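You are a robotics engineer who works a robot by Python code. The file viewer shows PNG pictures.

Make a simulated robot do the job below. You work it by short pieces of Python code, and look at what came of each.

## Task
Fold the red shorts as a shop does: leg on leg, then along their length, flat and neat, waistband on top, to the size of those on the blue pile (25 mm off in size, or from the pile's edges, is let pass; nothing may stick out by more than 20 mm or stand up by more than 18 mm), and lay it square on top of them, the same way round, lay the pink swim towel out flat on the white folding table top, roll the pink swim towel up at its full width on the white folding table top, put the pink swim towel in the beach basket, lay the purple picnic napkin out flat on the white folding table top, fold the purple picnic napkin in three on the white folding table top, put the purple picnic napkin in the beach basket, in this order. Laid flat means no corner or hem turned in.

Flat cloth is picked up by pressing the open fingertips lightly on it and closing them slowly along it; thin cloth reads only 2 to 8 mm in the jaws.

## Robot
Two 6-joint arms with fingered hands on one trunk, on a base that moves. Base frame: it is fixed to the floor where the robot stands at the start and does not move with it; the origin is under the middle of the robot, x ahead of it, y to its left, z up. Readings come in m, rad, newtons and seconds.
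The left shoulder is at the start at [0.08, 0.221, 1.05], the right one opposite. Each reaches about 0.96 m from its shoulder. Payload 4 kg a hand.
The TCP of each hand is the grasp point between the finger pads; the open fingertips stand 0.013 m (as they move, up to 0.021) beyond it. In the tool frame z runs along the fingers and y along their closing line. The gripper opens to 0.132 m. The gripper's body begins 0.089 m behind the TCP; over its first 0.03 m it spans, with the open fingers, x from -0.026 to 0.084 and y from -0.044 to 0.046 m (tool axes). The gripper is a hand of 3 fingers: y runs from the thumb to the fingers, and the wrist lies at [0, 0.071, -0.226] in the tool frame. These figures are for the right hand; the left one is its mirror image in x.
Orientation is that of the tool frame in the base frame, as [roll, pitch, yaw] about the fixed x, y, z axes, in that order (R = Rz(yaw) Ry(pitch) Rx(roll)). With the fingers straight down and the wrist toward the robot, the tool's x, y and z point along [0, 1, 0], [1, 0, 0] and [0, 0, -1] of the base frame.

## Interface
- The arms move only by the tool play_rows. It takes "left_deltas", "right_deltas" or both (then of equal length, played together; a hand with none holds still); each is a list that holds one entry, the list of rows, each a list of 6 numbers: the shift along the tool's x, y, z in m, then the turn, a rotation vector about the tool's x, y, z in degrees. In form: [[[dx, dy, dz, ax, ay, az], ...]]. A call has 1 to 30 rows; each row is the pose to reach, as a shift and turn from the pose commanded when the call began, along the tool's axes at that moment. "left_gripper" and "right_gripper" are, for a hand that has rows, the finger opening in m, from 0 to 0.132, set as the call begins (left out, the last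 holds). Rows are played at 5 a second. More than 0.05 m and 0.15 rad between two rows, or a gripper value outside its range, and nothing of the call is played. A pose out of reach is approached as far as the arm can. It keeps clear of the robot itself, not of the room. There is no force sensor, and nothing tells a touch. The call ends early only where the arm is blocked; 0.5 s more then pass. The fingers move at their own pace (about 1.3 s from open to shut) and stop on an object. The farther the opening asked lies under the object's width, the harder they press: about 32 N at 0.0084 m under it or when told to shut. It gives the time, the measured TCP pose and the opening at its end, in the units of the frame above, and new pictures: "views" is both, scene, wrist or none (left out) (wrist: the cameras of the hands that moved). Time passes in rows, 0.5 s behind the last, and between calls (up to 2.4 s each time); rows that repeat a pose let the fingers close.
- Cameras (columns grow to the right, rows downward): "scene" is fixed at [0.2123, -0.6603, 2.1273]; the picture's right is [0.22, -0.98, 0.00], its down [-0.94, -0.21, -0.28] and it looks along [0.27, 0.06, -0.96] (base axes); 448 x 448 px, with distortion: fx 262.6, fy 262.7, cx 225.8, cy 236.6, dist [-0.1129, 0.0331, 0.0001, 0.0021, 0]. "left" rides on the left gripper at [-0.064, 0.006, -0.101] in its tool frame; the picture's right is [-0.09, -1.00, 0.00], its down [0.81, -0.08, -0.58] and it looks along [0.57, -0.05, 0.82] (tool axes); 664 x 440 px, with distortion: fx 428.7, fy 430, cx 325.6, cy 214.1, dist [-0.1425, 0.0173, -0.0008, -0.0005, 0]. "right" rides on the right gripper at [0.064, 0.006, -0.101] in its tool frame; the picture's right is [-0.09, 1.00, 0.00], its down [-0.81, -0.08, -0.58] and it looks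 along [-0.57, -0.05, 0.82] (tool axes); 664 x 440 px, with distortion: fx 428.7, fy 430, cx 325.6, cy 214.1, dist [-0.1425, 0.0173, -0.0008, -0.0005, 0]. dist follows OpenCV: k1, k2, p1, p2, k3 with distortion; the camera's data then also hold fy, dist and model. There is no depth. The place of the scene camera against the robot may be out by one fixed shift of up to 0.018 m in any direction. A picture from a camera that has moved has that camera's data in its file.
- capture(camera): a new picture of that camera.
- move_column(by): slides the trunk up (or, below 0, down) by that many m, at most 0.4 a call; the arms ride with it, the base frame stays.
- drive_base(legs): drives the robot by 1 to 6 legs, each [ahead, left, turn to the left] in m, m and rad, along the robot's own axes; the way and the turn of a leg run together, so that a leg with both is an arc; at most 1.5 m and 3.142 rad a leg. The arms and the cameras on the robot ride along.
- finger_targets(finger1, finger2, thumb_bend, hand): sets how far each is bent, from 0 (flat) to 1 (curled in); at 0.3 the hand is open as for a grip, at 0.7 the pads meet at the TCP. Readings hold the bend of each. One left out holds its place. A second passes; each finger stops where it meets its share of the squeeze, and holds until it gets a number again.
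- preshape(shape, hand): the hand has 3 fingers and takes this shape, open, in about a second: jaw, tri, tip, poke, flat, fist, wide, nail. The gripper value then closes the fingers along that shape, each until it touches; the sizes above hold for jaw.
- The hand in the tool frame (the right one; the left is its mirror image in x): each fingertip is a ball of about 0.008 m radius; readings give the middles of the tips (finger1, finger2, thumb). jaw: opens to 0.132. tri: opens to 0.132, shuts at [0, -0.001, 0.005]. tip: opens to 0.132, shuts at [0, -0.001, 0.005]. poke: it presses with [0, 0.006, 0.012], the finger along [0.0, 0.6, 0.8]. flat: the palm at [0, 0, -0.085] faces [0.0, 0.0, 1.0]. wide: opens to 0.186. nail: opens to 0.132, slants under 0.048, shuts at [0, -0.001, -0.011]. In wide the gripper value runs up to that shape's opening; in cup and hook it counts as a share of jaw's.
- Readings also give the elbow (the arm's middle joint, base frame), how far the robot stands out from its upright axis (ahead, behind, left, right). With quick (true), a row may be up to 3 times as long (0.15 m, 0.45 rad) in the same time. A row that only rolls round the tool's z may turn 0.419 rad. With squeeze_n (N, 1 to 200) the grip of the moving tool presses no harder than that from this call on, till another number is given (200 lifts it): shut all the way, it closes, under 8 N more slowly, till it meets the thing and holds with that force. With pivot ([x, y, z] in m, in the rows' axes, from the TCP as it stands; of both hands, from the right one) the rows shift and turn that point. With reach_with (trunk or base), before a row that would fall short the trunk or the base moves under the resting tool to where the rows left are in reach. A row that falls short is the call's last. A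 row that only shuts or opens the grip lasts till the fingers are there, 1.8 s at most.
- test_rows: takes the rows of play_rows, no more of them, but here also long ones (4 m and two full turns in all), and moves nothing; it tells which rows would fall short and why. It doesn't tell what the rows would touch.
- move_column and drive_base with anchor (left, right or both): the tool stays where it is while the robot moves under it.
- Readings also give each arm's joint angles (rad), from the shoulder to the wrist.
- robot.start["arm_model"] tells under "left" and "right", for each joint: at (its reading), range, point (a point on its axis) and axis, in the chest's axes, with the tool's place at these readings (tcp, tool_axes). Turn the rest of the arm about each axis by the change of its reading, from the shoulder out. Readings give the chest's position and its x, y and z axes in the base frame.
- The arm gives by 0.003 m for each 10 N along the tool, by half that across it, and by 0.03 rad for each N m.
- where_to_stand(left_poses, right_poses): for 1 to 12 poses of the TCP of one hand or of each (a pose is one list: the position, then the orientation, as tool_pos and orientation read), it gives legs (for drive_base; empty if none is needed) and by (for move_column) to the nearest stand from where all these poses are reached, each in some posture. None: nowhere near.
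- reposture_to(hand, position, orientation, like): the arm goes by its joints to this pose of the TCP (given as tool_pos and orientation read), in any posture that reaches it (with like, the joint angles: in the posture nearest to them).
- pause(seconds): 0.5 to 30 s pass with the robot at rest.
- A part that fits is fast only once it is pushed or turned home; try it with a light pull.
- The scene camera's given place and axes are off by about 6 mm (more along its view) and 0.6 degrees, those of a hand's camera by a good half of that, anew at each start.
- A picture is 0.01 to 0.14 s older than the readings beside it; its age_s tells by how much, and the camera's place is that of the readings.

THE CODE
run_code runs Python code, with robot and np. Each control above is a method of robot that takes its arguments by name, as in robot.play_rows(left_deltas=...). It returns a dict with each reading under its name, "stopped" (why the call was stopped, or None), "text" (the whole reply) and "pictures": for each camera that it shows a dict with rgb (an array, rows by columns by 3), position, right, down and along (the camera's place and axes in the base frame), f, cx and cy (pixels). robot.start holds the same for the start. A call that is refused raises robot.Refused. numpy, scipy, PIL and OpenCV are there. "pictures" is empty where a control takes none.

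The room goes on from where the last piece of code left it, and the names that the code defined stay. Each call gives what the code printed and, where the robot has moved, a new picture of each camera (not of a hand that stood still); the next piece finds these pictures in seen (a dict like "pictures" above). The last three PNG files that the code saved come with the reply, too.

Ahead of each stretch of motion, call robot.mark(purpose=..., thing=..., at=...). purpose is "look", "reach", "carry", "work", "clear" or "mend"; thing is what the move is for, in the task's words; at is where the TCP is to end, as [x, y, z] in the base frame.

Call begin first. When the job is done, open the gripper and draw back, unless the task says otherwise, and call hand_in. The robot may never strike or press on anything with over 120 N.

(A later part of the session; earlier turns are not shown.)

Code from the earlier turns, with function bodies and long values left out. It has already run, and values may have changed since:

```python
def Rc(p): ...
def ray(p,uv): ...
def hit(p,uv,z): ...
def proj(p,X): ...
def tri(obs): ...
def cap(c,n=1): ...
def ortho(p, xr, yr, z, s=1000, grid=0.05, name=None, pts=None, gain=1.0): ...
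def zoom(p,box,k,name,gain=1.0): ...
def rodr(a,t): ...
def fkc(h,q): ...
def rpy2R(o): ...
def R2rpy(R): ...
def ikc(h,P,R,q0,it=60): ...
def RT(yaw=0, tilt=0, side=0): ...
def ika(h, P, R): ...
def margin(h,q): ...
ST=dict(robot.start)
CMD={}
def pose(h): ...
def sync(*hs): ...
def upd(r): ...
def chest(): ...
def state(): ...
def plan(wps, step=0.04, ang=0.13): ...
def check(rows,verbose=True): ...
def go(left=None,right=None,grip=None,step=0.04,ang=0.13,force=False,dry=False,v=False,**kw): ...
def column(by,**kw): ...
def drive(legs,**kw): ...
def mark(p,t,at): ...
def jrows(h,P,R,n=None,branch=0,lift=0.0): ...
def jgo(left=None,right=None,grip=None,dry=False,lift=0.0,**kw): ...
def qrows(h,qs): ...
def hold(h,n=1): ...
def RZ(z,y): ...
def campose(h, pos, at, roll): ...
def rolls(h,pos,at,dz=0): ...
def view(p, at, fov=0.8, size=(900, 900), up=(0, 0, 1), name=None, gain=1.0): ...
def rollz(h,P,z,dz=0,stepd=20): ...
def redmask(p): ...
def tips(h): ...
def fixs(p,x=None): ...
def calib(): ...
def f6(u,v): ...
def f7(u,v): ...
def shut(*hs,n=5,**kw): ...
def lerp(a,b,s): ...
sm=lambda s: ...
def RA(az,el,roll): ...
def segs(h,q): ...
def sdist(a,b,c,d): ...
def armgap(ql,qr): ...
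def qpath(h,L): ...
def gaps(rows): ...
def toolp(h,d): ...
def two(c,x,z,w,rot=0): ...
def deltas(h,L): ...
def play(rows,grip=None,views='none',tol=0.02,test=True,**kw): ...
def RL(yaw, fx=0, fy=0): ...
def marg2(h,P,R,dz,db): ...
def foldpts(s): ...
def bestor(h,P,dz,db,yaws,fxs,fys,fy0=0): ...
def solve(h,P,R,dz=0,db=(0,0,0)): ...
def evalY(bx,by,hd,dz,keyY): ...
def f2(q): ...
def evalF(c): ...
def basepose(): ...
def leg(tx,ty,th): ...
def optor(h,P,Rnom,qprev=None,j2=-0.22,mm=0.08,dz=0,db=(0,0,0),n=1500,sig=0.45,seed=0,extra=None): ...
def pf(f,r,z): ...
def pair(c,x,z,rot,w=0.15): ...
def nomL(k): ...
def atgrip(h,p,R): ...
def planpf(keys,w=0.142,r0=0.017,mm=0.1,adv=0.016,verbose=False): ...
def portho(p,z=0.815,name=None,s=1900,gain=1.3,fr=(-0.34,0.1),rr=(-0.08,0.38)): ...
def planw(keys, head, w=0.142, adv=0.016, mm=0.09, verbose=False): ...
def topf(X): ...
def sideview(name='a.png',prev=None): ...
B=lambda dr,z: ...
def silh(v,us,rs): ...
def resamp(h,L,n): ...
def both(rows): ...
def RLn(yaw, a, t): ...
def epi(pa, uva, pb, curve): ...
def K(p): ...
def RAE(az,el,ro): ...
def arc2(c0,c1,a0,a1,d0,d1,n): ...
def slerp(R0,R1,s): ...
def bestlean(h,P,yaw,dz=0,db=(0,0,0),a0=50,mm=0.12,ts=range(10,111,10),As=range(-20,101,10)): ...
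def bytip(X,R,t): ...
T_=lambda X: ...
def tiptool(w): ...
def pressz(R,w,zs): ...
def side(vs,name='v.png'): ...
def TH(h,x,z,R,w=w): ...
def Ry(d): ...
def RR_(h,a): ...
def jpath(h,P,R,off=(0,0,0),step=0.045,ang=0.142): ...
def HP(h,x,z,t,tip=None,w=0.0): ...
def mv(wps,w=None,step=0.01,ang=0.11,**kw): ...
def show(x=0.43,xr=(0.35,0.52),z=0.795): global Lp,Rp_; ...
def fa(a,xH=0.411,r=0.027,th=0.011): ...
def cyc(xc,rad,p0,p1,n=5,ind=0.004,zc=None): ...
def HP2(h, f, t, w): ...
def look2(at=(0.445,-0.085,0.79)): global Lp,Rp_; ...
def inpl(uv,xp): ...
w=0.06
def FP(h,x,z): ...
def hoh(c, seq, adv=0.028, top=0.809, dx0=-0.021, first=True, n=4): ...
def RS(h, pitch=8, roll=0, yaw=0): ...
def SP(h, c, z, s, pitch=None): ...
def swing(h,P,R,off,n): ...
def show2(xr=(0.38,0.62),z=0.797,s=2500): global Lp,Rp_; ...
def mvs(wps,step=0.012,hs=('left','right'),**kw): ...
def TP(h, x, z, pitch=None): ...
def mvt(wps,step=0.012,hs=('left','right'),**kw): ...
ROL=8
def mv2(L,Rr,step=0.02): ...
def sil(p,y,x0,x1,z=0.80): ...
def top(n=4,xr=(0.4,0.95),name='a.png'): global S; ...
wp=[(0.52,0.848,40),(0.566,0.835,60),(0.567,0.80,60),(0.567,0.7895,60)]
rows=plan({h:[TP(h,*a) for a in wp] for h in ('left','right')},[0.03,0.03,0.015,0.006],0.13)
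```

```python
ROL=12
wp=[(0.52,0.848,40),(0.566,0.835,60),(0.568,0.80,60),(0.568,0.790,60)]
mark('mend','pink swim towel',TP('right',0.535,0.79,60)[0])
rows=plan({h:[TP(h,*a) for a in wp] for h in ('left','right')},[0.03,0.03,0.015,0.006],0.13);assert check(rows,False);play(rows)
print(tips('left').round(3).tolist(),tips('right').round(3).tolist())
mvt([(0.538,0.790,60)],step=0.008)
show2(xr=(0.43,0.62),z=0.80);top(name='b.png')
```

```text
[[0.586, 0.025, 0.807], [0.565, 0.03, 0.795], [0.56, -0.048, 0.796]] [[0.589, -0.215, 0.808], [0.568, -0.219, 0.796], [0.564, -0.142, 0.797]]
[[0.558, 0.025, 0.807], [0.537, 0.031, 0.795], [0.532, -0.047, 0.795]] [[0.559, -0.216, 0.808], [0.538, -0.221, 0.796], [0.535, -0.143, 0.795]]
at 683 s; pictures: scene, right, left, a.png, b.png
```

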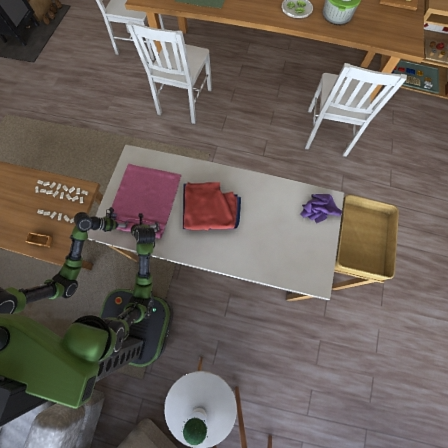

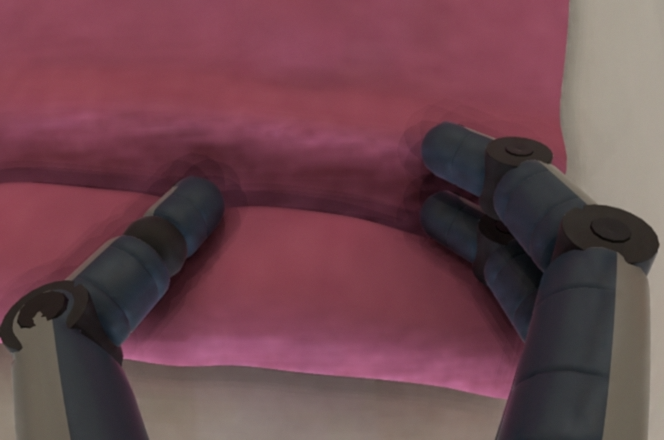

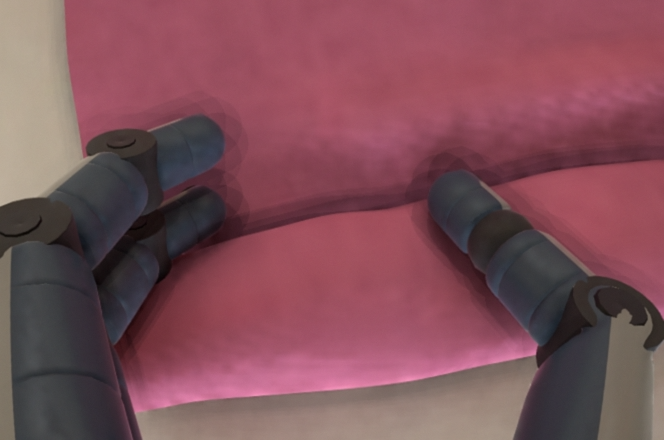

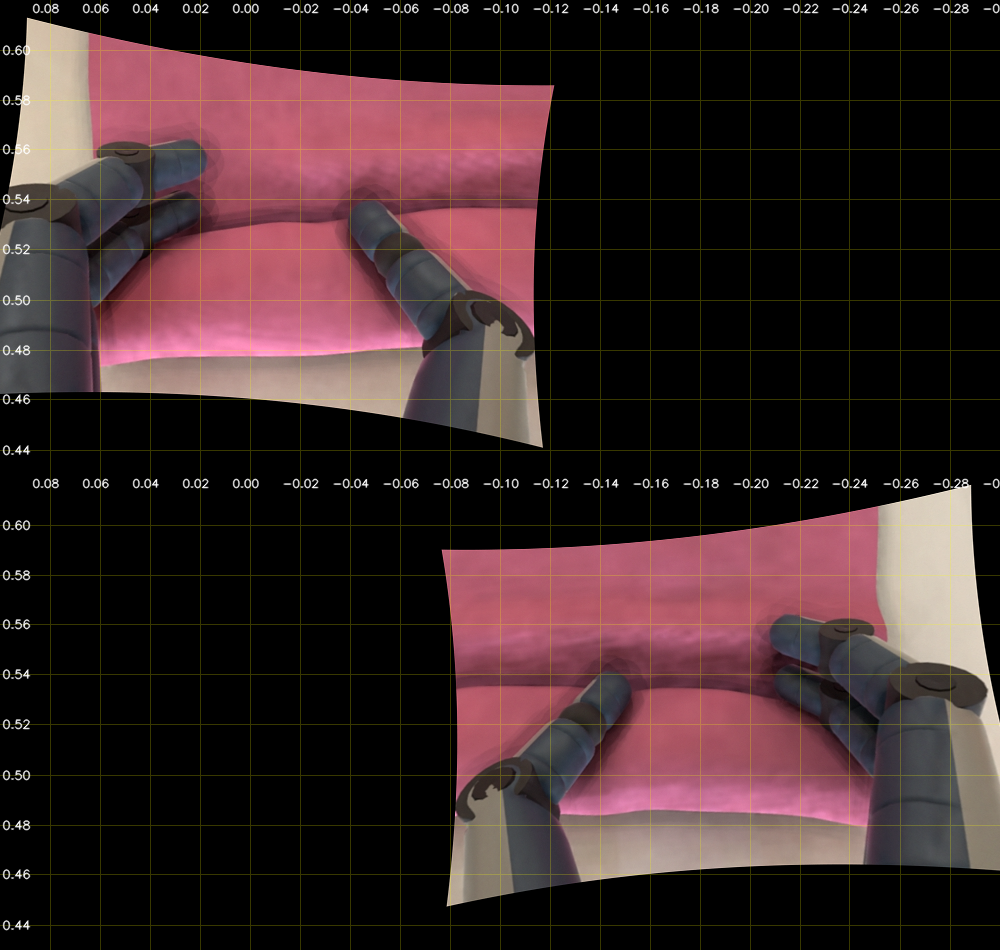

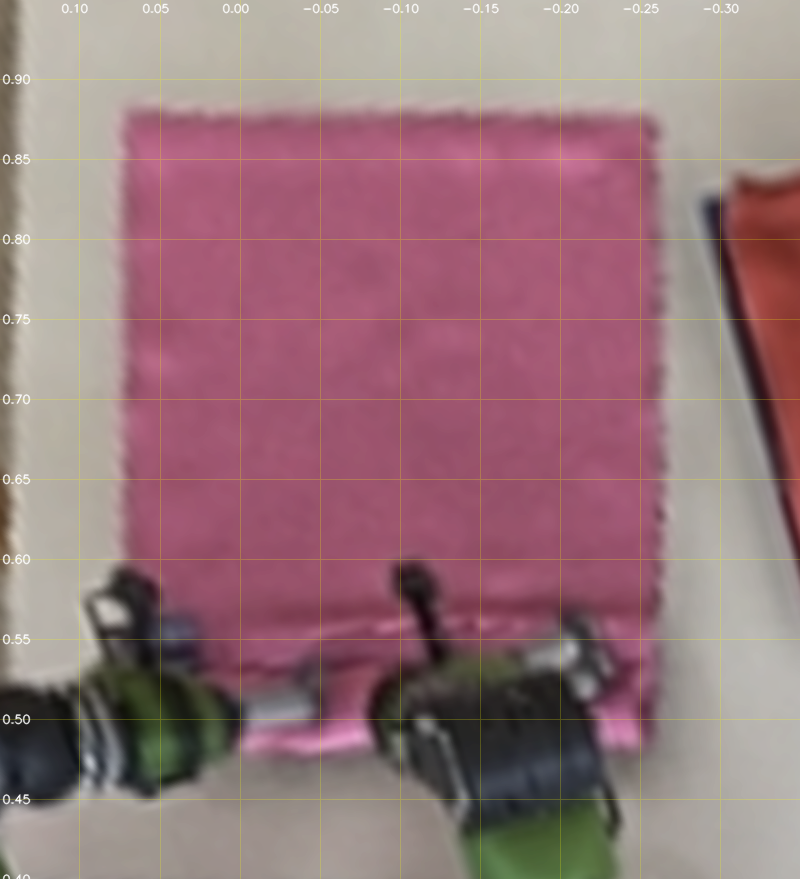

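```python
state()
for h in ('left','right'): print(np.round((tips(h)-pose(h)[0])@pose(h)[1],4).tolist())
mvt([(0.515,0.790,60)],step=0.008)
show2(xr=(0.43,0.62),z=0.80);top(name='b.png')
```

```text
left [ 0.5373 -0.0097  0.8017] err [ 0.0025 -0.0017  0.0047] rot err 1.3 w 0.059 q [-0.21  0.19  0.    1.9   0.63 -1.58  1.55]
right [ 0.5395 -0.1811  0.8027] err [ 0.0007 -0.0011  0.0042] rot err 0.6 w 0.0599 q [-0.09  0.18  0.    1.93  0.64 -1.66  1.48]
base [-0.0596, -0.0544, -0.003] chest [-0.06, -0.073, 1.2249] t 682.3
[[-0.0125, 0.0385, 0.0048], [0.012, 0.039, 0.0046], [0.0002, -0.0377, 0.0036]]
[[0.0119, 0.0383, 0.0052], [-0.0125, 0.0377, 0.0051], [-0.0002, -0.0386, 0.0042]]
[[0.534, 0.025, 0.808], [0.513, 0.031, 0.796], [0.508, -0.049, 0.796]] [[0.535, -0.216, 0.806], [0.514, -0.22, 0.794], [0.51, -0.14, 0.793]]
at 684 s; pictures: scene, right, left, a.png, b.png
```

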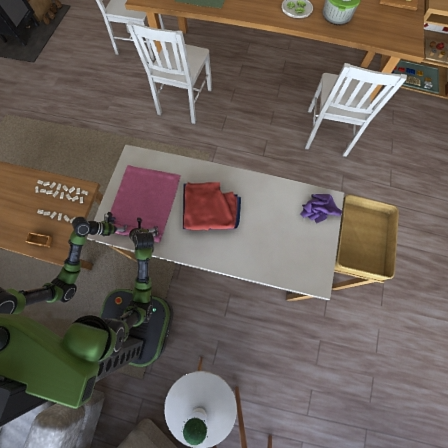

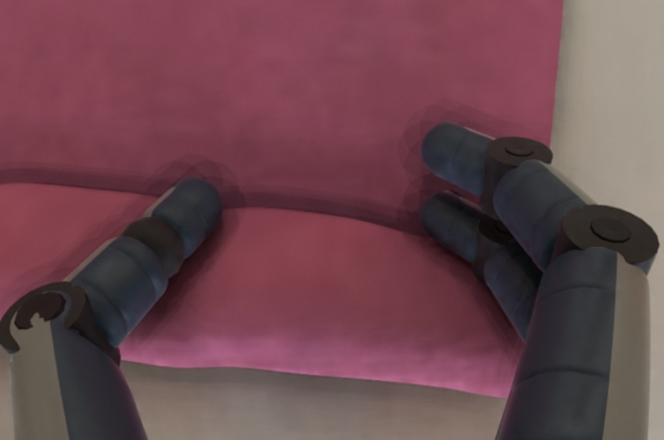

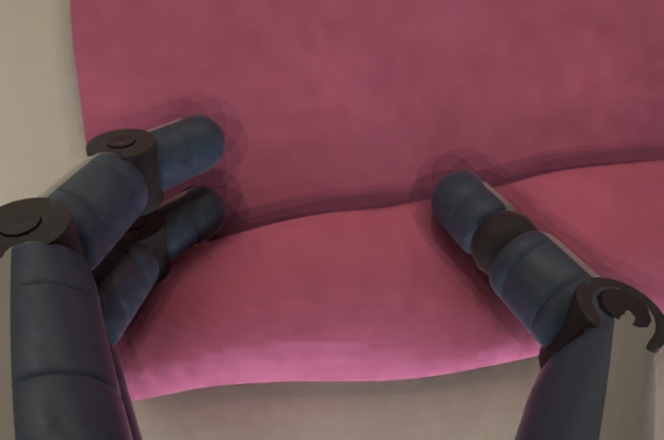

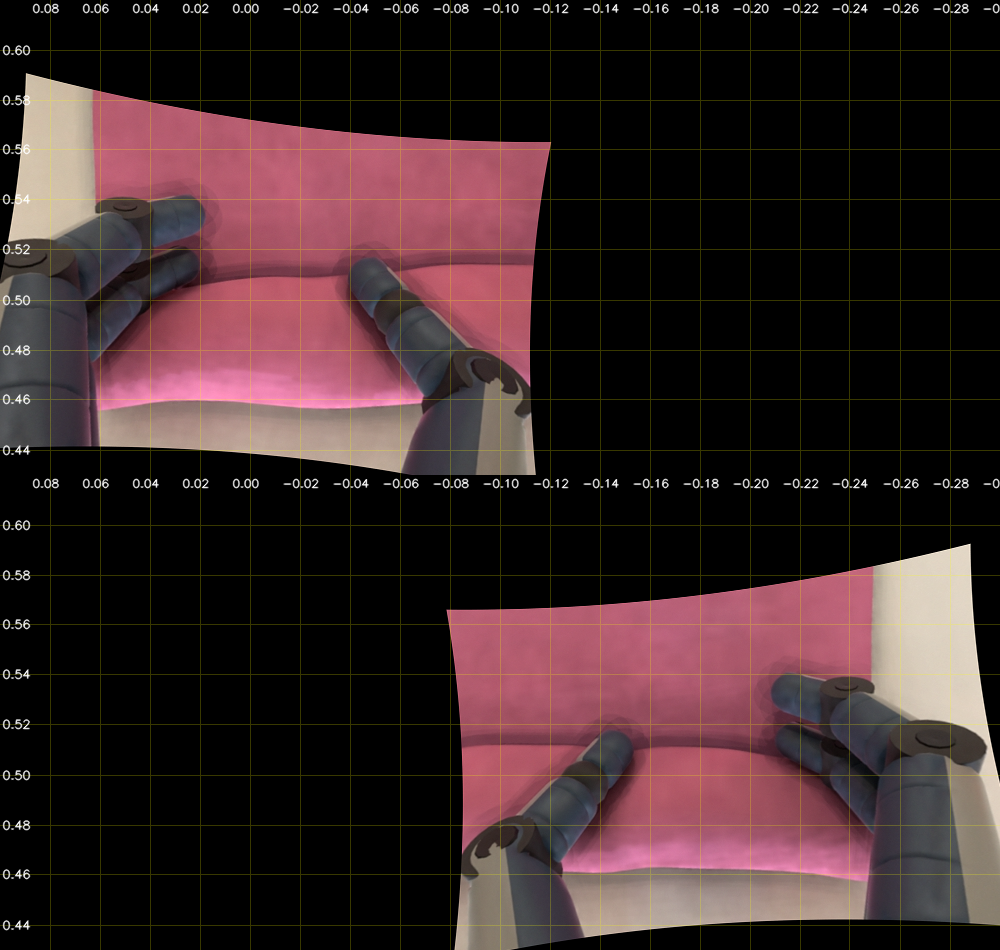

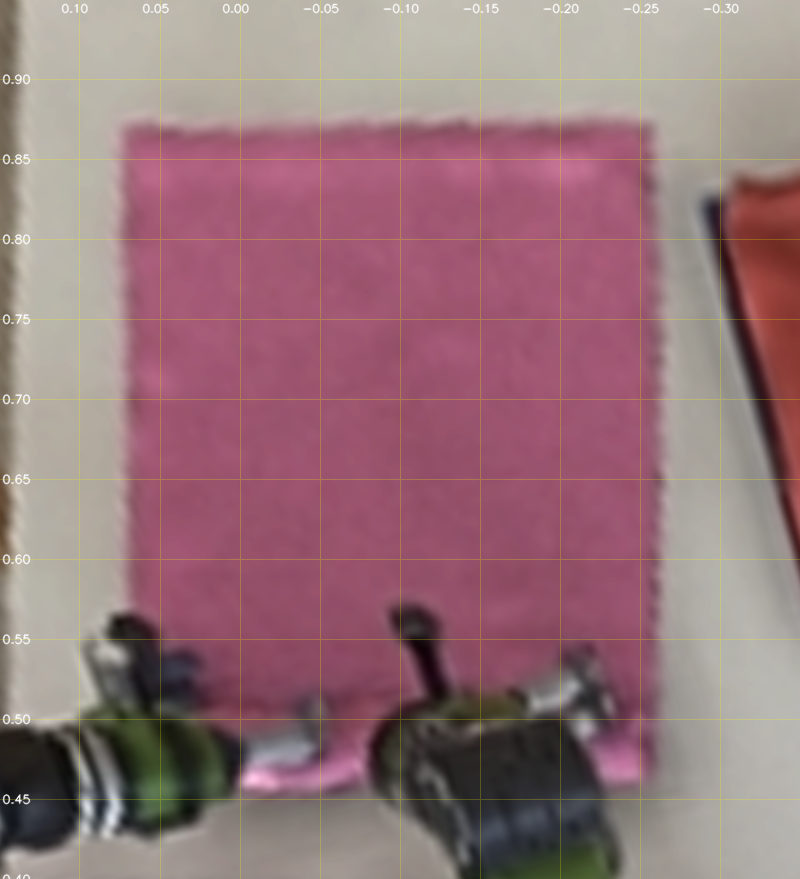

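```python
C,A=chest()
def rng(h,yaw,X,Y,Cc):
    ok=[]
    for t in range(-70,75,5):
        R=RT(yaw,t);P=np.array([X,Y,0.807]);Sx=ika(h,A.T@(P-Cc),A.T@R)
        if Sx and margin(h,Sx[0])>0.05 and (yaw==0 or Sx[0][6]<0): ok.append(t)
    return (ok[0],ok[-1],len(ok)==(ok[-1]-ok[0])//5+1) if ok else None
for bx in (-0.06,0.08):
    for cz in (1.225,1.35,1.45,1.55):
        Cc=np.array([bx,C[1],cz])
        print(bx,cz,'yaw0',rng('left',0,0.49,0.01,Cc),rng('right',0,0.49,-0.2,Cc),'yaw180',rng('left',180,0.49,-0.005,Cc),rng('right',178,0.49,-0.183,Cc),rng('left',180,0.6,-0.005,Cc),rng('right',178,0.6,-0.183,Cc))
```

```text
-0.06 1.225 yaw0 (55, 70, True) (55, 70, True) yaw180 (-70, 65, True) (-70, 70, False) (-70, 40, True) (-70, 35, True)
-0.06 1.35 yaw0 (35, 70, True) (35, 70, True) yaw180 (-70, 50, True) (-70, 55, True) (-70, 25, True) (-70, 30, True)
-0.06 1.45 yaw0 (-5, 70, False) (15, 70, True) yaw180 (-70, 35, True) (-70, 40, True) (-65, 15, True) (-65, 15, True)
-0.06 1.55 yaw0 (15, 70, True) (10, 70, True) yaw180 (-50, 20, True) (-55, 25, True) None (-35, -10, True)
0.08 1.225 yaw0 (55, 70, True) (55, 70, True) yaw180 (-70, 20, True) (-70, 20, True) (-70, 35, True) (-70, 30, True)
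0.08 1.35 yaw0 (35, 70, True) (35, 70, True) yaw180 (-70, 70, True) (-70, 55, True) (-70, 55, True) (-70, 60, True)
0.08 1.45 yaw0 (20, 70, True) (20, 70, True) yaw180 (-70, 65, True) (-70, 65, True) (-70, 45, True) (-70, 45, True)
0.08 1.55 yaw0 (-10, 70, True) (-15, 70, False) yaw180 (-60, 45, True) (-65, 50, True) (-55, 25, True) (-55, 30, True)
at 684 s; pictures: none, as the robot has not moved
```

```python
YH={'left':-0.006,'right':-0.184};YAW={'left':180,'right':178};XO={'left':0.0,'right':0.0};EO={'left':np.array([0.001,-0.0005,0.0005]),'right':np.array([0.0025,0,0.0012])}
w=0.056
tg={h:HP(h,0.462,0.86,-25) for h in YH}
mark('reach','pink swim towel',tg['right'][0])
r=column(0.195);r=drive([[0.115,0,0]]);print(r['stopped']);state()
rows0=both({h:jpath(h,*tg[h]) for h in tg});n=len(rows0['left'])
for oy in (0.03,0.06,0.09):
    rows={}
    for h in tg:
        P0=CMD[h][0];sg=1 if h=='left' else -1
        rows[h]=[(P0+(tg[h][0]-P0)*s+np.array([0,sg*oy,0.02])*max(0,np.sin(np.pi*s))**0.8,r) for s,(p,r) in zip(np.arange(1,n+1)/n,rows0[h])]
        rows[h][-1]=tg[h]
    print(oy,n,check(rows),gaps(rows).min())
    if gaps(rows).min()>0.04: break
print([r[:,2].round(1).tolist() for p,r in rows0['right'][::4]])
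```

```text
None
left [ 0.6263 -0.0105  0.9924] err [0. 0. 0.] rot err 0.0 w 0.0596 q [-0.22  0.13  0.    1.97  0.61 -1.6   1.56]
right [ 0.6297 -0.179   0.9932] err [0. 0. 0.] rot err 0.0 w 0.06 q [-0.11  0.13  0.    2.    0.63 -1.68  1.5 ]
base [0.0595, -0.0529, 0.003] chest [0.0567, -0.0741, 1.4172] t 688.6
chk left n 37 margin 0.41 elbowz 1.04 jump 0.14 qend [-0.76 -0.41  0.    2.03 -0.93 -0.87 -2.04]  []
chk right n 37 margin 0.34 elbowz 1.03 jump 0.14 qend [-0.59 -0.49  0.    2.09 -0.88 -0.76 -2.13]  []
0.03 37 True 0.057873617654796226
[[0.6, -0.0, -0.8], [0.8, -0.0, -0.6], [0.9, 0.1, -0.4], [0.9, 0.3, -0.3], [0.8, 0.5, -0.3], [0.7, 0.6, -0.4], [0.6, 0.6, -0.6], [0.4, 0.5, -0.7], [0.4, 0.3, -0.9], [0.4, -0.0, -0.9]]
at 689 s; pictures: scene, right, left
```

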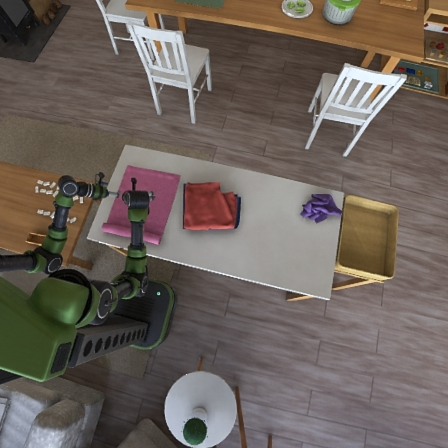

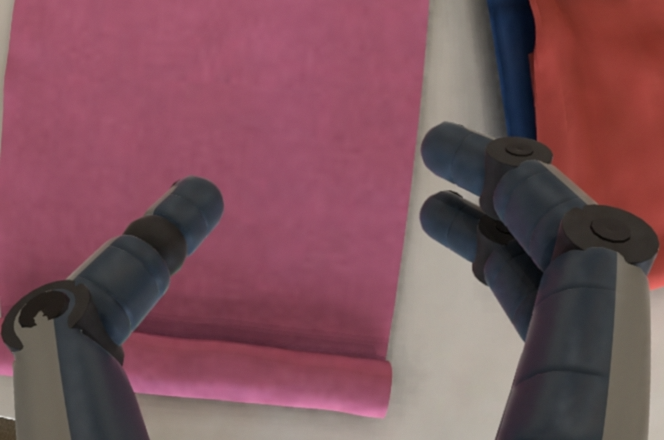

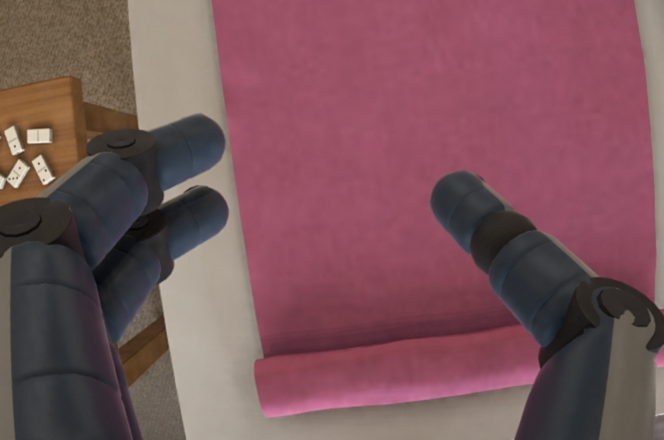

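```python
play(rows,{'left':w,'right':w});state()
show(xr=(0.40,0.57),z=0.80)
```

```text
left [ 0.4603 -0.0058  0.8598] err [-0.0007 -0.0003  0.0003] rot err 0.2 w 0.0546 q [-0.76 -0.41  0.    2.02 -0.94 -0.87 -2.02]
right [ 0.4606 -0.1865  0.8577] err [ 0.0011 -0.0025 -0.0011] rot err 0.3 w 0.0559 q [-0.58 -0.5   0.    2.07 -0.89 -0.74 -2.12]
base [0.0596, -0.053, 0.003] chest [0.0549, -0.0747, 1.4186] t 698.0
[[0.43, 0.006, 0.84], [0.431, -0.018, 0.841], [0.496, -0.006, 0.871]] [[0.431, -0.197, 0.838], [0.431, -0.174, 0.837], [0.496, -0.188, 0.87]]
at 698 s; pictures: scene, right, left, a.png
```

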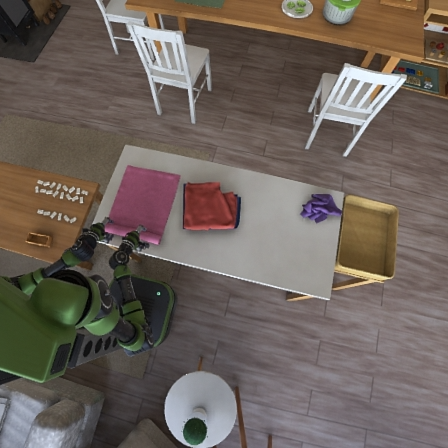

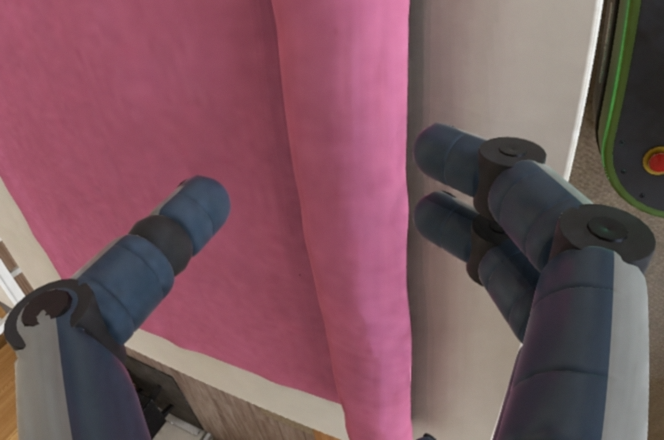

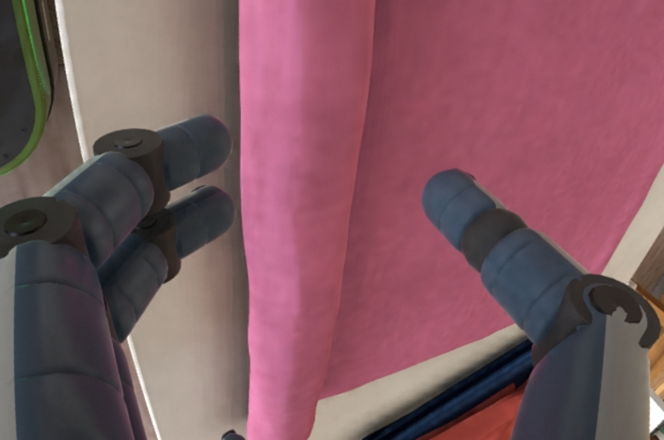

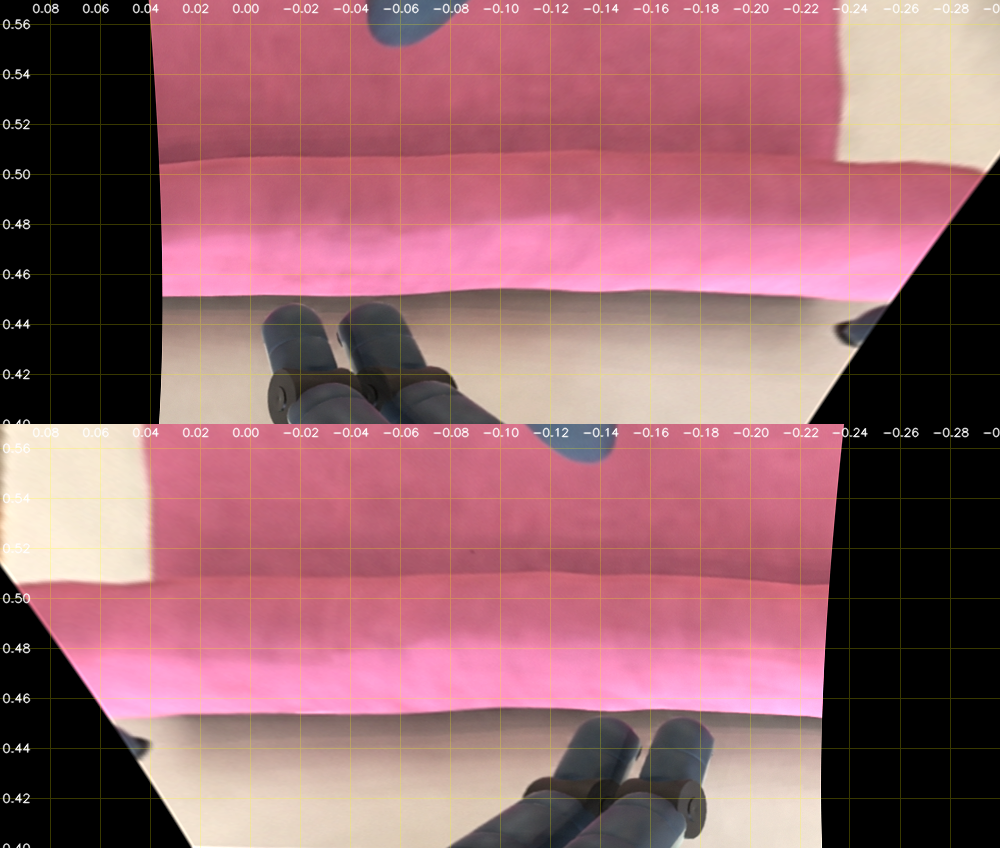

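```python
EO={'left':np.array([0.0,-0.0005,0.0005]),'right':np.array([0.001,-0.001,-0.0005])}
mark('work','pink swim towel',[0.48,-0.184,0.807])
mv([(0.442,0.805,-25,'fingers',w),(0.445,0.7915,-25,'fingers',w)],step=[0.02,0.008])
print(tips('left').round(3).tolist(),tips('right').round(3).tolist())
def grab(dz=-0.005,n=7,f=5,g=0.012):
    rows={h:[(CMD[h][0]+[0,0,dz*min(1,max(0,(k-1)/3))],CMD[h][1]) for k in range(n)] for h in ('left','right')}
    play(rows,{'left':g,'right':g},squeeze_n=f)
grab();state()
show(xr=(0.40,0.57),z=0.80)
```

```text
[[0.443, 0.007, 0.792], [0.444, -0.017, 0.793], [0.51, -0.004, 0.823]] [[0.445, -0.195, 0.795], [0.445, -0.172, 0.794], [0.51, -0.186, 0.827]]
left [ 0.4747 -0.0048  0.8102] err [0.0003 0.0007 0.0025] rot err 0.1 w 0.0168 q [-0.73 -0.36  0.    1.83 -1.03 -0.77 -1.89]
right [ 0.4742 -0.183   0.8099] err [0.0008 0.     0.0012] rot err 0.4 w 0.017 q [-0.55 -0.44  0.    1.89 -1.   -0.64 -1.99]
base [0.0596, -0.0529, 0.003] chest [0.0547, -0.0746, 1.4187] t 701.7
[[0.463, 0.007, 0.8], [0.463, -0.017, 0.799], [0.489, -0.004, 0.814]] [[0.463, -0.195, 0.8], [0.463, -0.171, 0.799], [0.489, -0.184, 0.813]]
at 702 s; pictures: scene, right, left, a.png
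```

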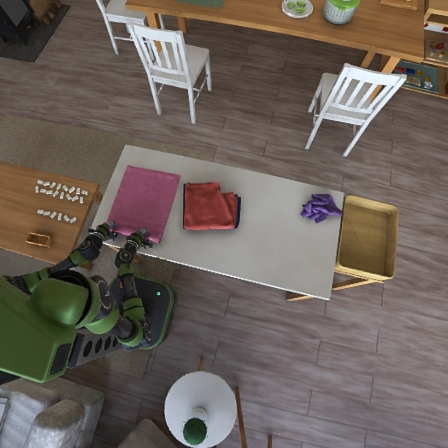

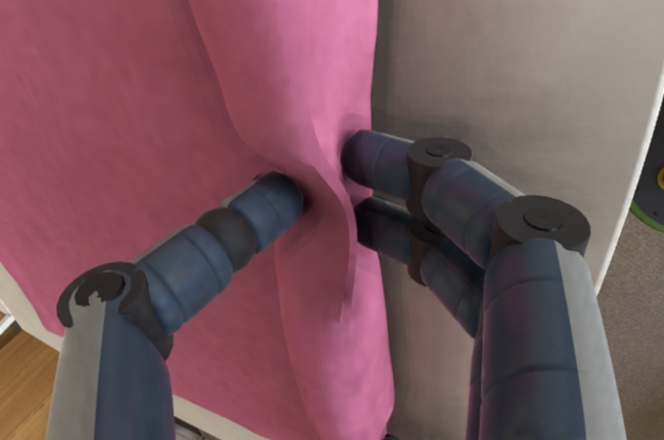

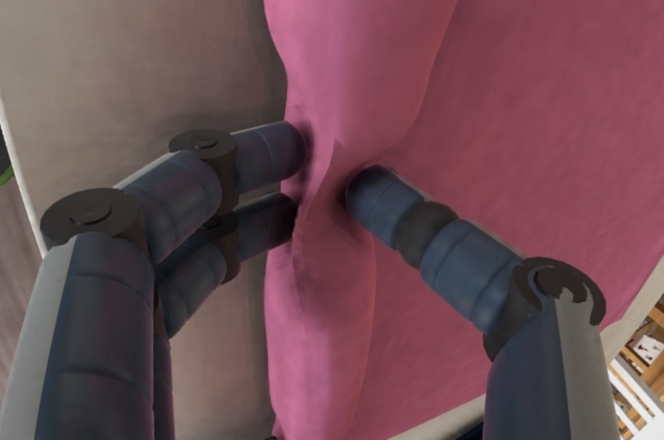

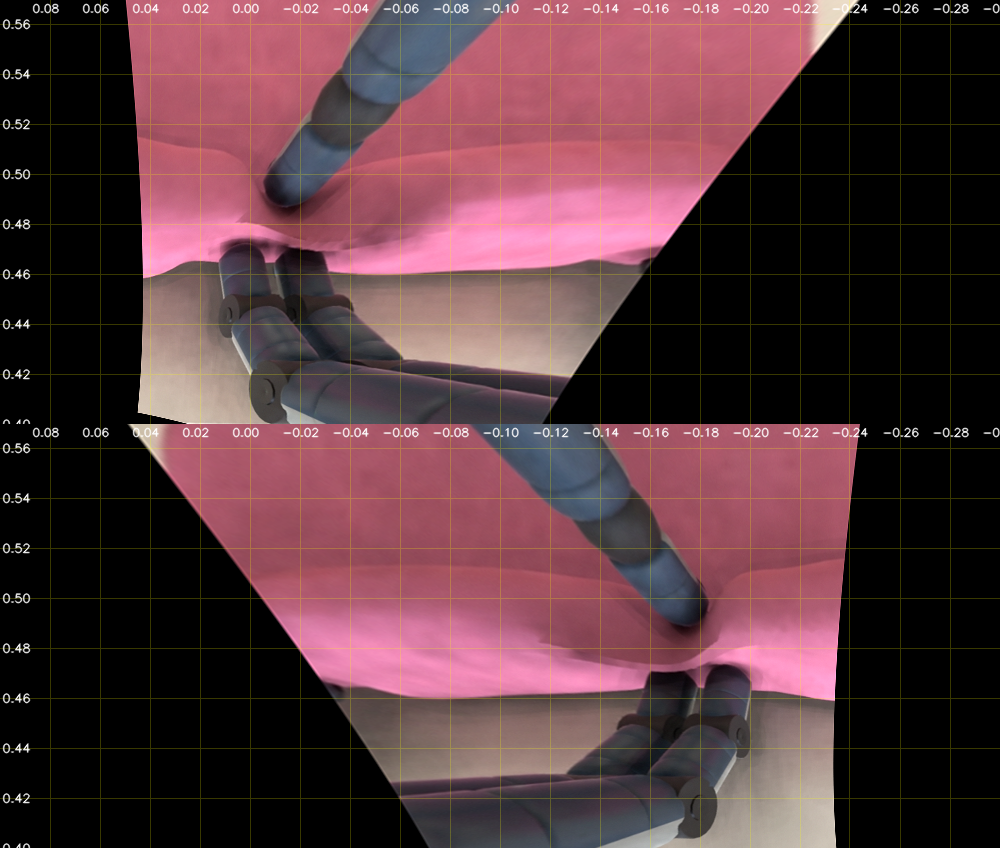

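```python
def turn(x0,z0,t0=-25,t1=52,adv=0.0,dz=0.015):
    wp=[]
    for s in np.linspace(0,1,11)[1:]:
        t=t0+(t1-t0)*s
        wp.append((x0+adv*s+0.014*(np.sin(np.radians(t))-np.sin(np.radians(t0))),z0+dz*min(1,s*2.2),t))
    mv(wp,step=0.03,ang=0.149)
turn(0.4745,0.809,adv=0.012);state()
show(xr=(0.40,0.57),z=0.80);top(name='b.png')
```

```text
left [ 0.5038 -0.0046  0.8236] err [0.0004 0.0009 0.0001] rot err 0.3 w 0.0089 q [-0.3   0.42  0.    1.04  0.08 -1.66 -2.83]
right [ 0.5013 -0.184   0.8246] err [-0.0011 -0.001   0.0001] rot err 0.4 w 0.0157 q [-0.2   0.36  0.    1.14  0.04 -1.71 -2.91]
base [0.0596, -0.0529, 0.003] chest [0.056, -0.0737, 1.4194] t 705.0
[[0.49, 0.008, 0.833], [0.49, -0.017, 0.831], [0.508, -0.005, 0.811]] [[0.488, -0.195, 0.833], [0.489, -0.172, 0.834], [0.508, -0.185, 0.814]]
at 705 s; pictures: scene, right, left, a.png, b.png
```

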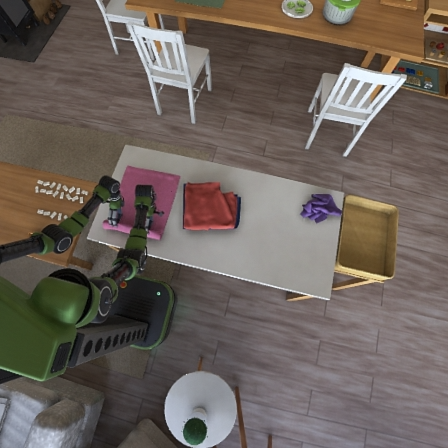

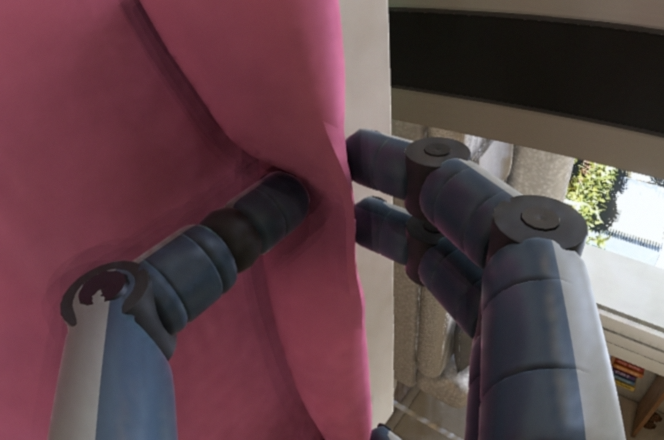

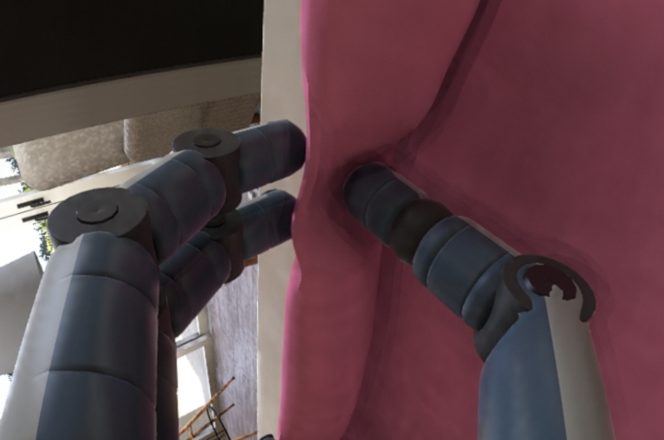

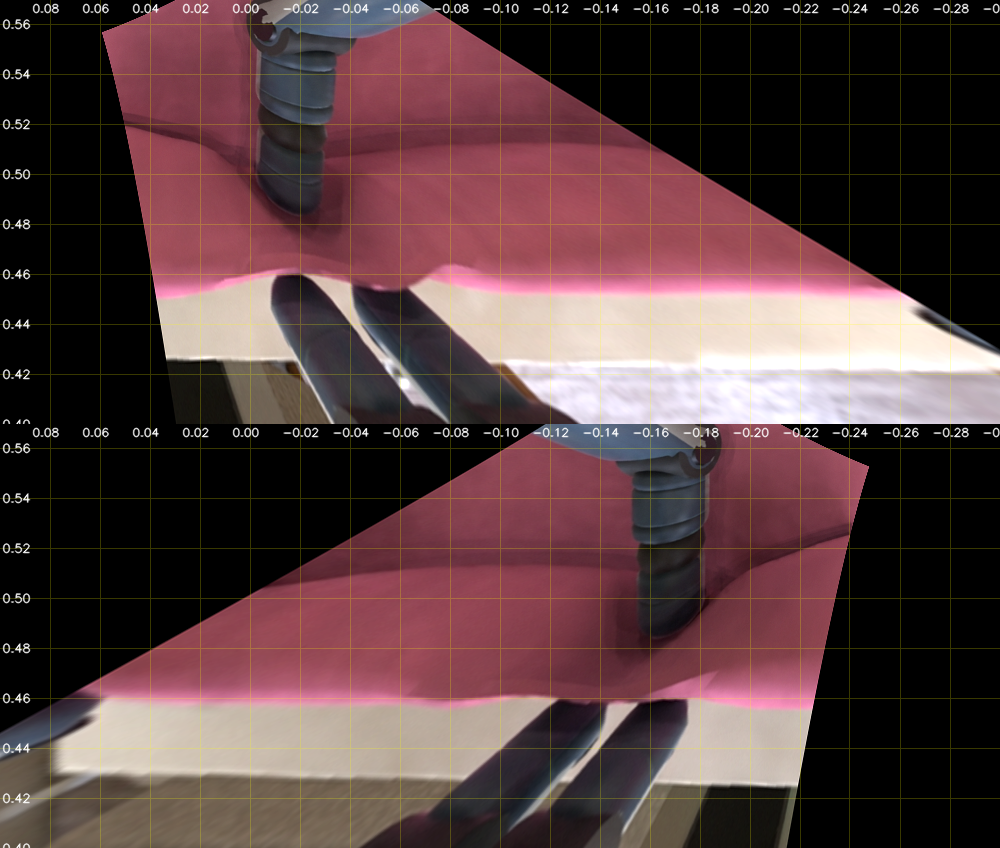

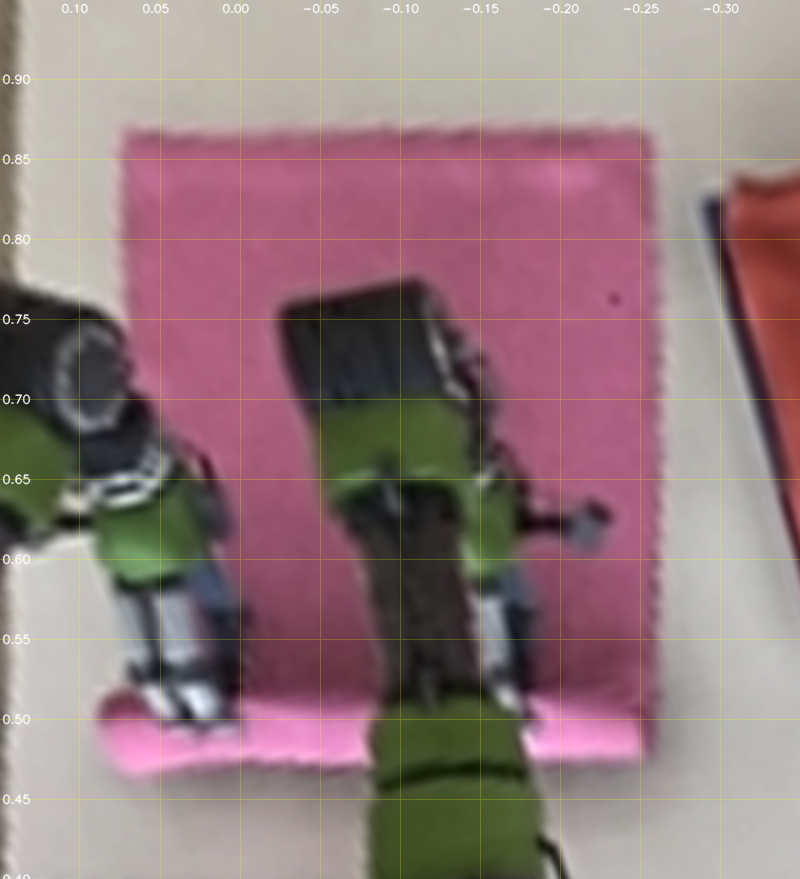

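```python
w=0.056
mv([(0.489,0.835,44,'fingers',w),(0.494,0.832,28,'fingers',w),(0.503,0.829,12,'fingers',w)],w=w,step=0.01,ang=0.145)
show(xr=(0.42,0.59),z=0.805);top(name='b.png')
```

```text
[[0.503, 0.007, 0.831], [0.503, -0.017, 0.831], [0.575, -0.005, 0.817]] [[0.504, -0.195, 0.831], [0.503, -0.171, 0.833], [0.575, -0.185, 0.818]]
at 707 s; pictures: scene, right, left, a.png, b.png
```

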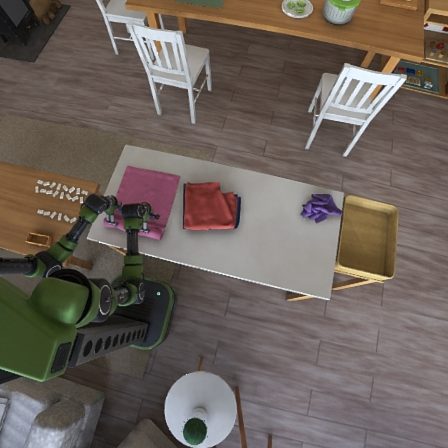

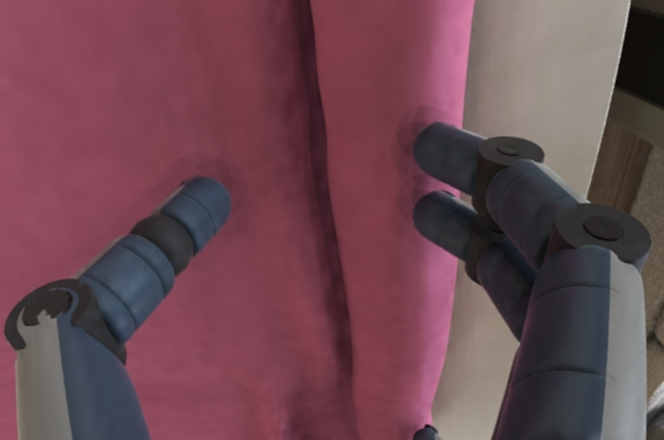

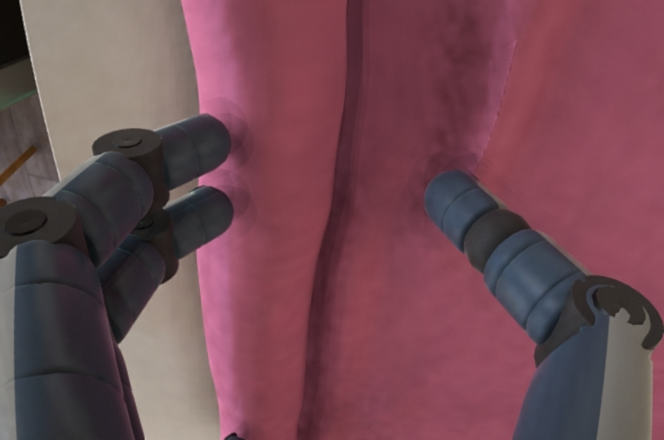

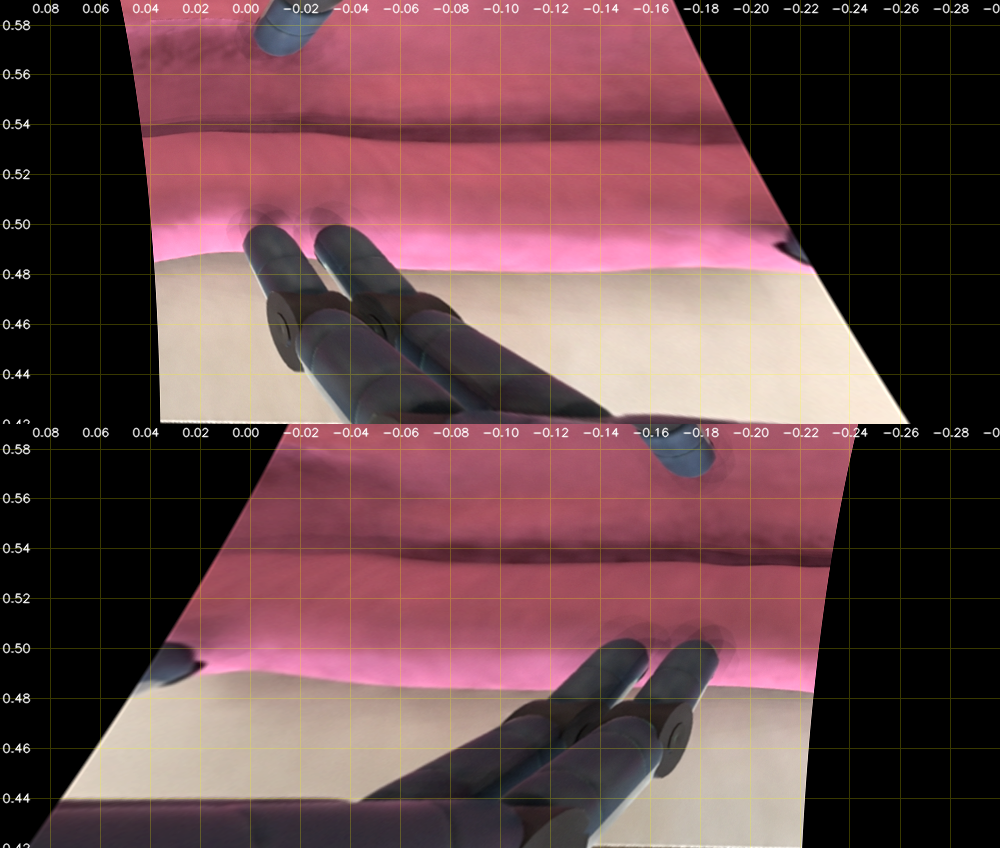

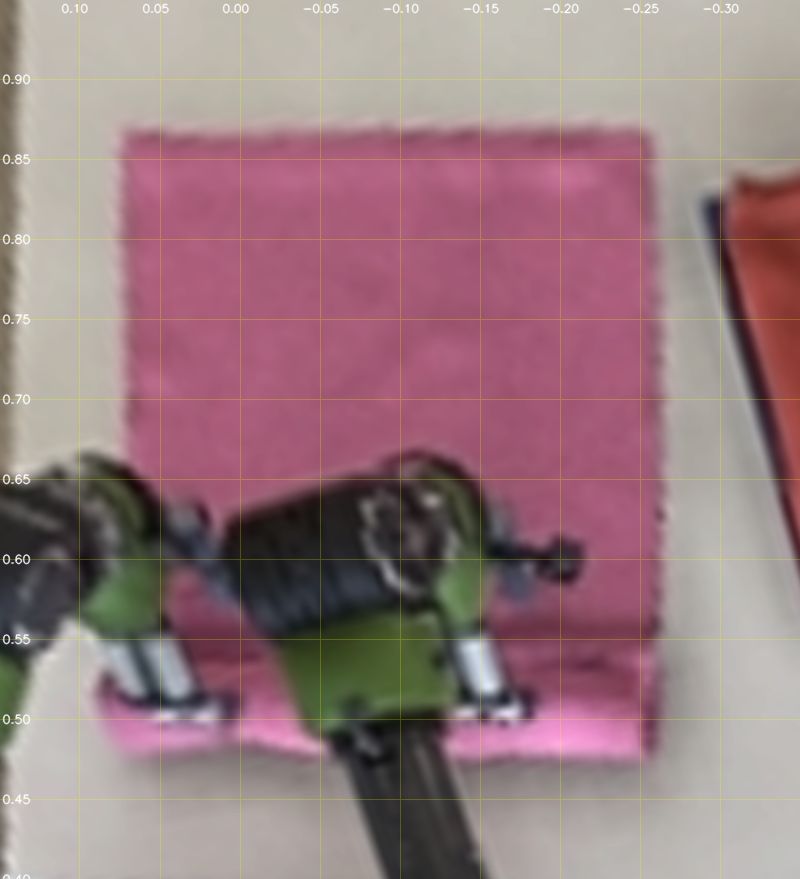

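```python
EO={'left':np.array([0.0,0,0.0015]),'right':np.array([0.0,-0.001,0.0015])}
mv([(0.495,0.836,3,'fingers',w),(0.478,0.826,-10,'fingers',w),(0.471,0.808,-22,'fingers',w),(0.473,0.7915,-28,'fingers',w)],step=0.02,ang=0.145)
show(xr=(0.42,0.59),z=0.805)
```

```text
[[0.471, 0.006, 0.793], [0.471, -0.018, 0.793], [0.535, -0.006, 0.829]] [[0.474, -0.196, 0.792], [0.473, -0.171, 0.792], [0.537, -0.186, 0.827]]
at 710 s; pictures: scene, right, left, a.png
```

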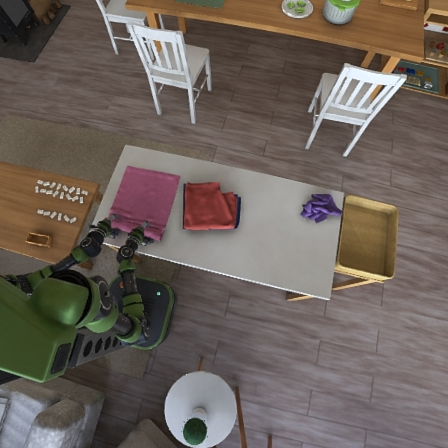

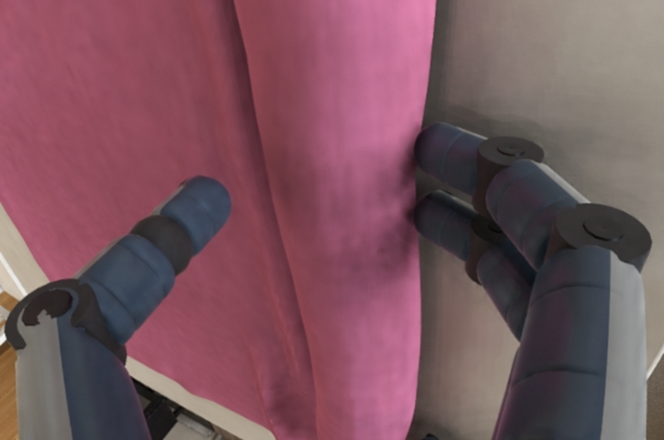

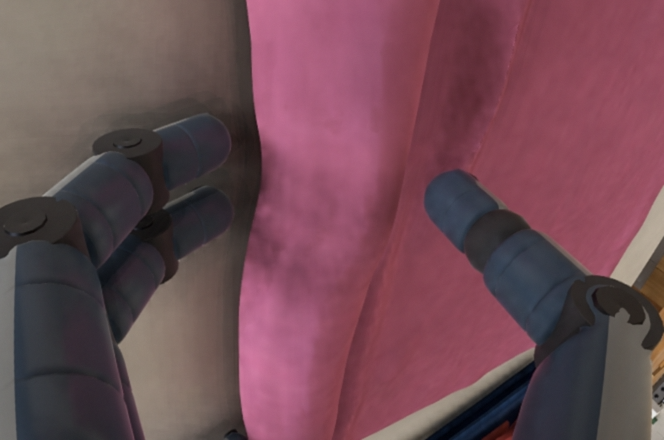

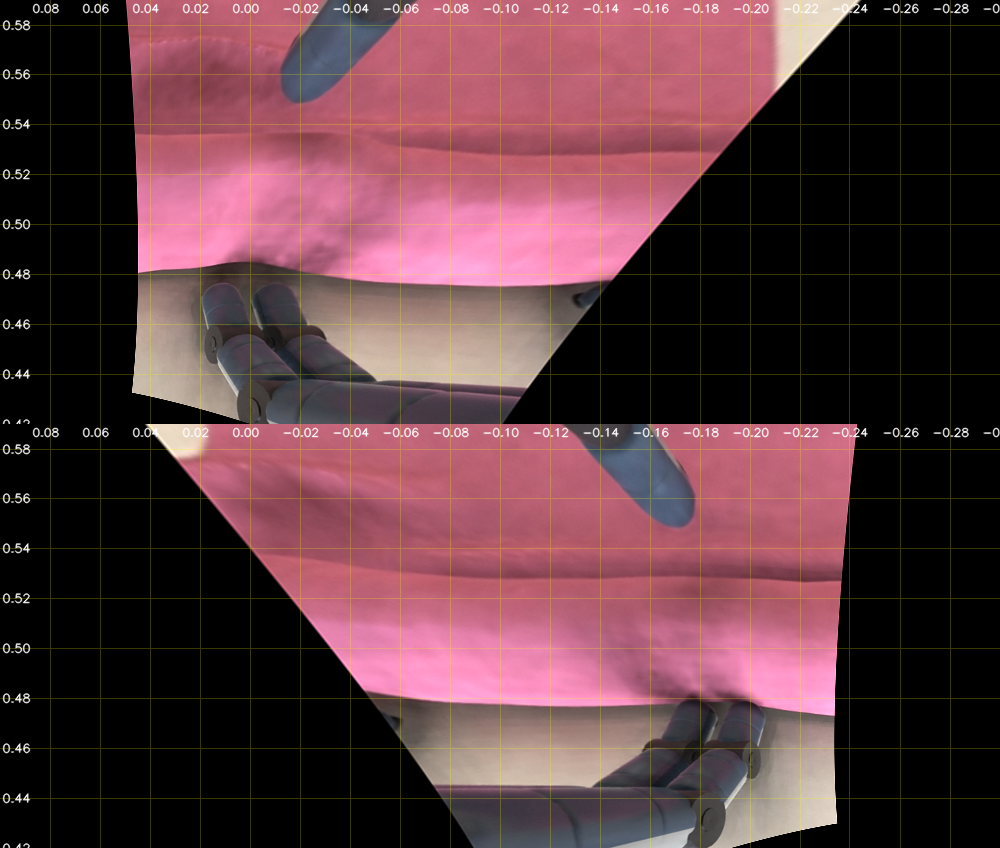

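```python
C,A=chest()
for X in (0.47,0.5,0.53):
    print(X,[[round(float(margin(h,ika(h,A.T@(HP(h,X,0.826,t)[0]-C),A.T@HP(h,X,0.826,t)[1])[0])),2) if ika(h,A.T@(HP(h,X,0.826,t)[0]-C),A.T@HP(h,X,0.826,t)[1]) else None for t in (55,60,65)] for h in YH])
grab();print(CMD['left'][0],ST['left_gripper_width'],ST['right_gripper_width'])
```

```text
0.47 [[0.18, 0.17, 0.15], [0.11, 0.1, 0.09]]
0.5 [[0.16, 0.14, 0.12], [0.09, 0.08, 0.07]]
0.53 [[0.13, 0.11, None], [0.08, 0.07, None]]
[ 0.5012 -0.006   0.8082] 0.0163 0.0179
at 712 s; pictures: scene, right, left
```

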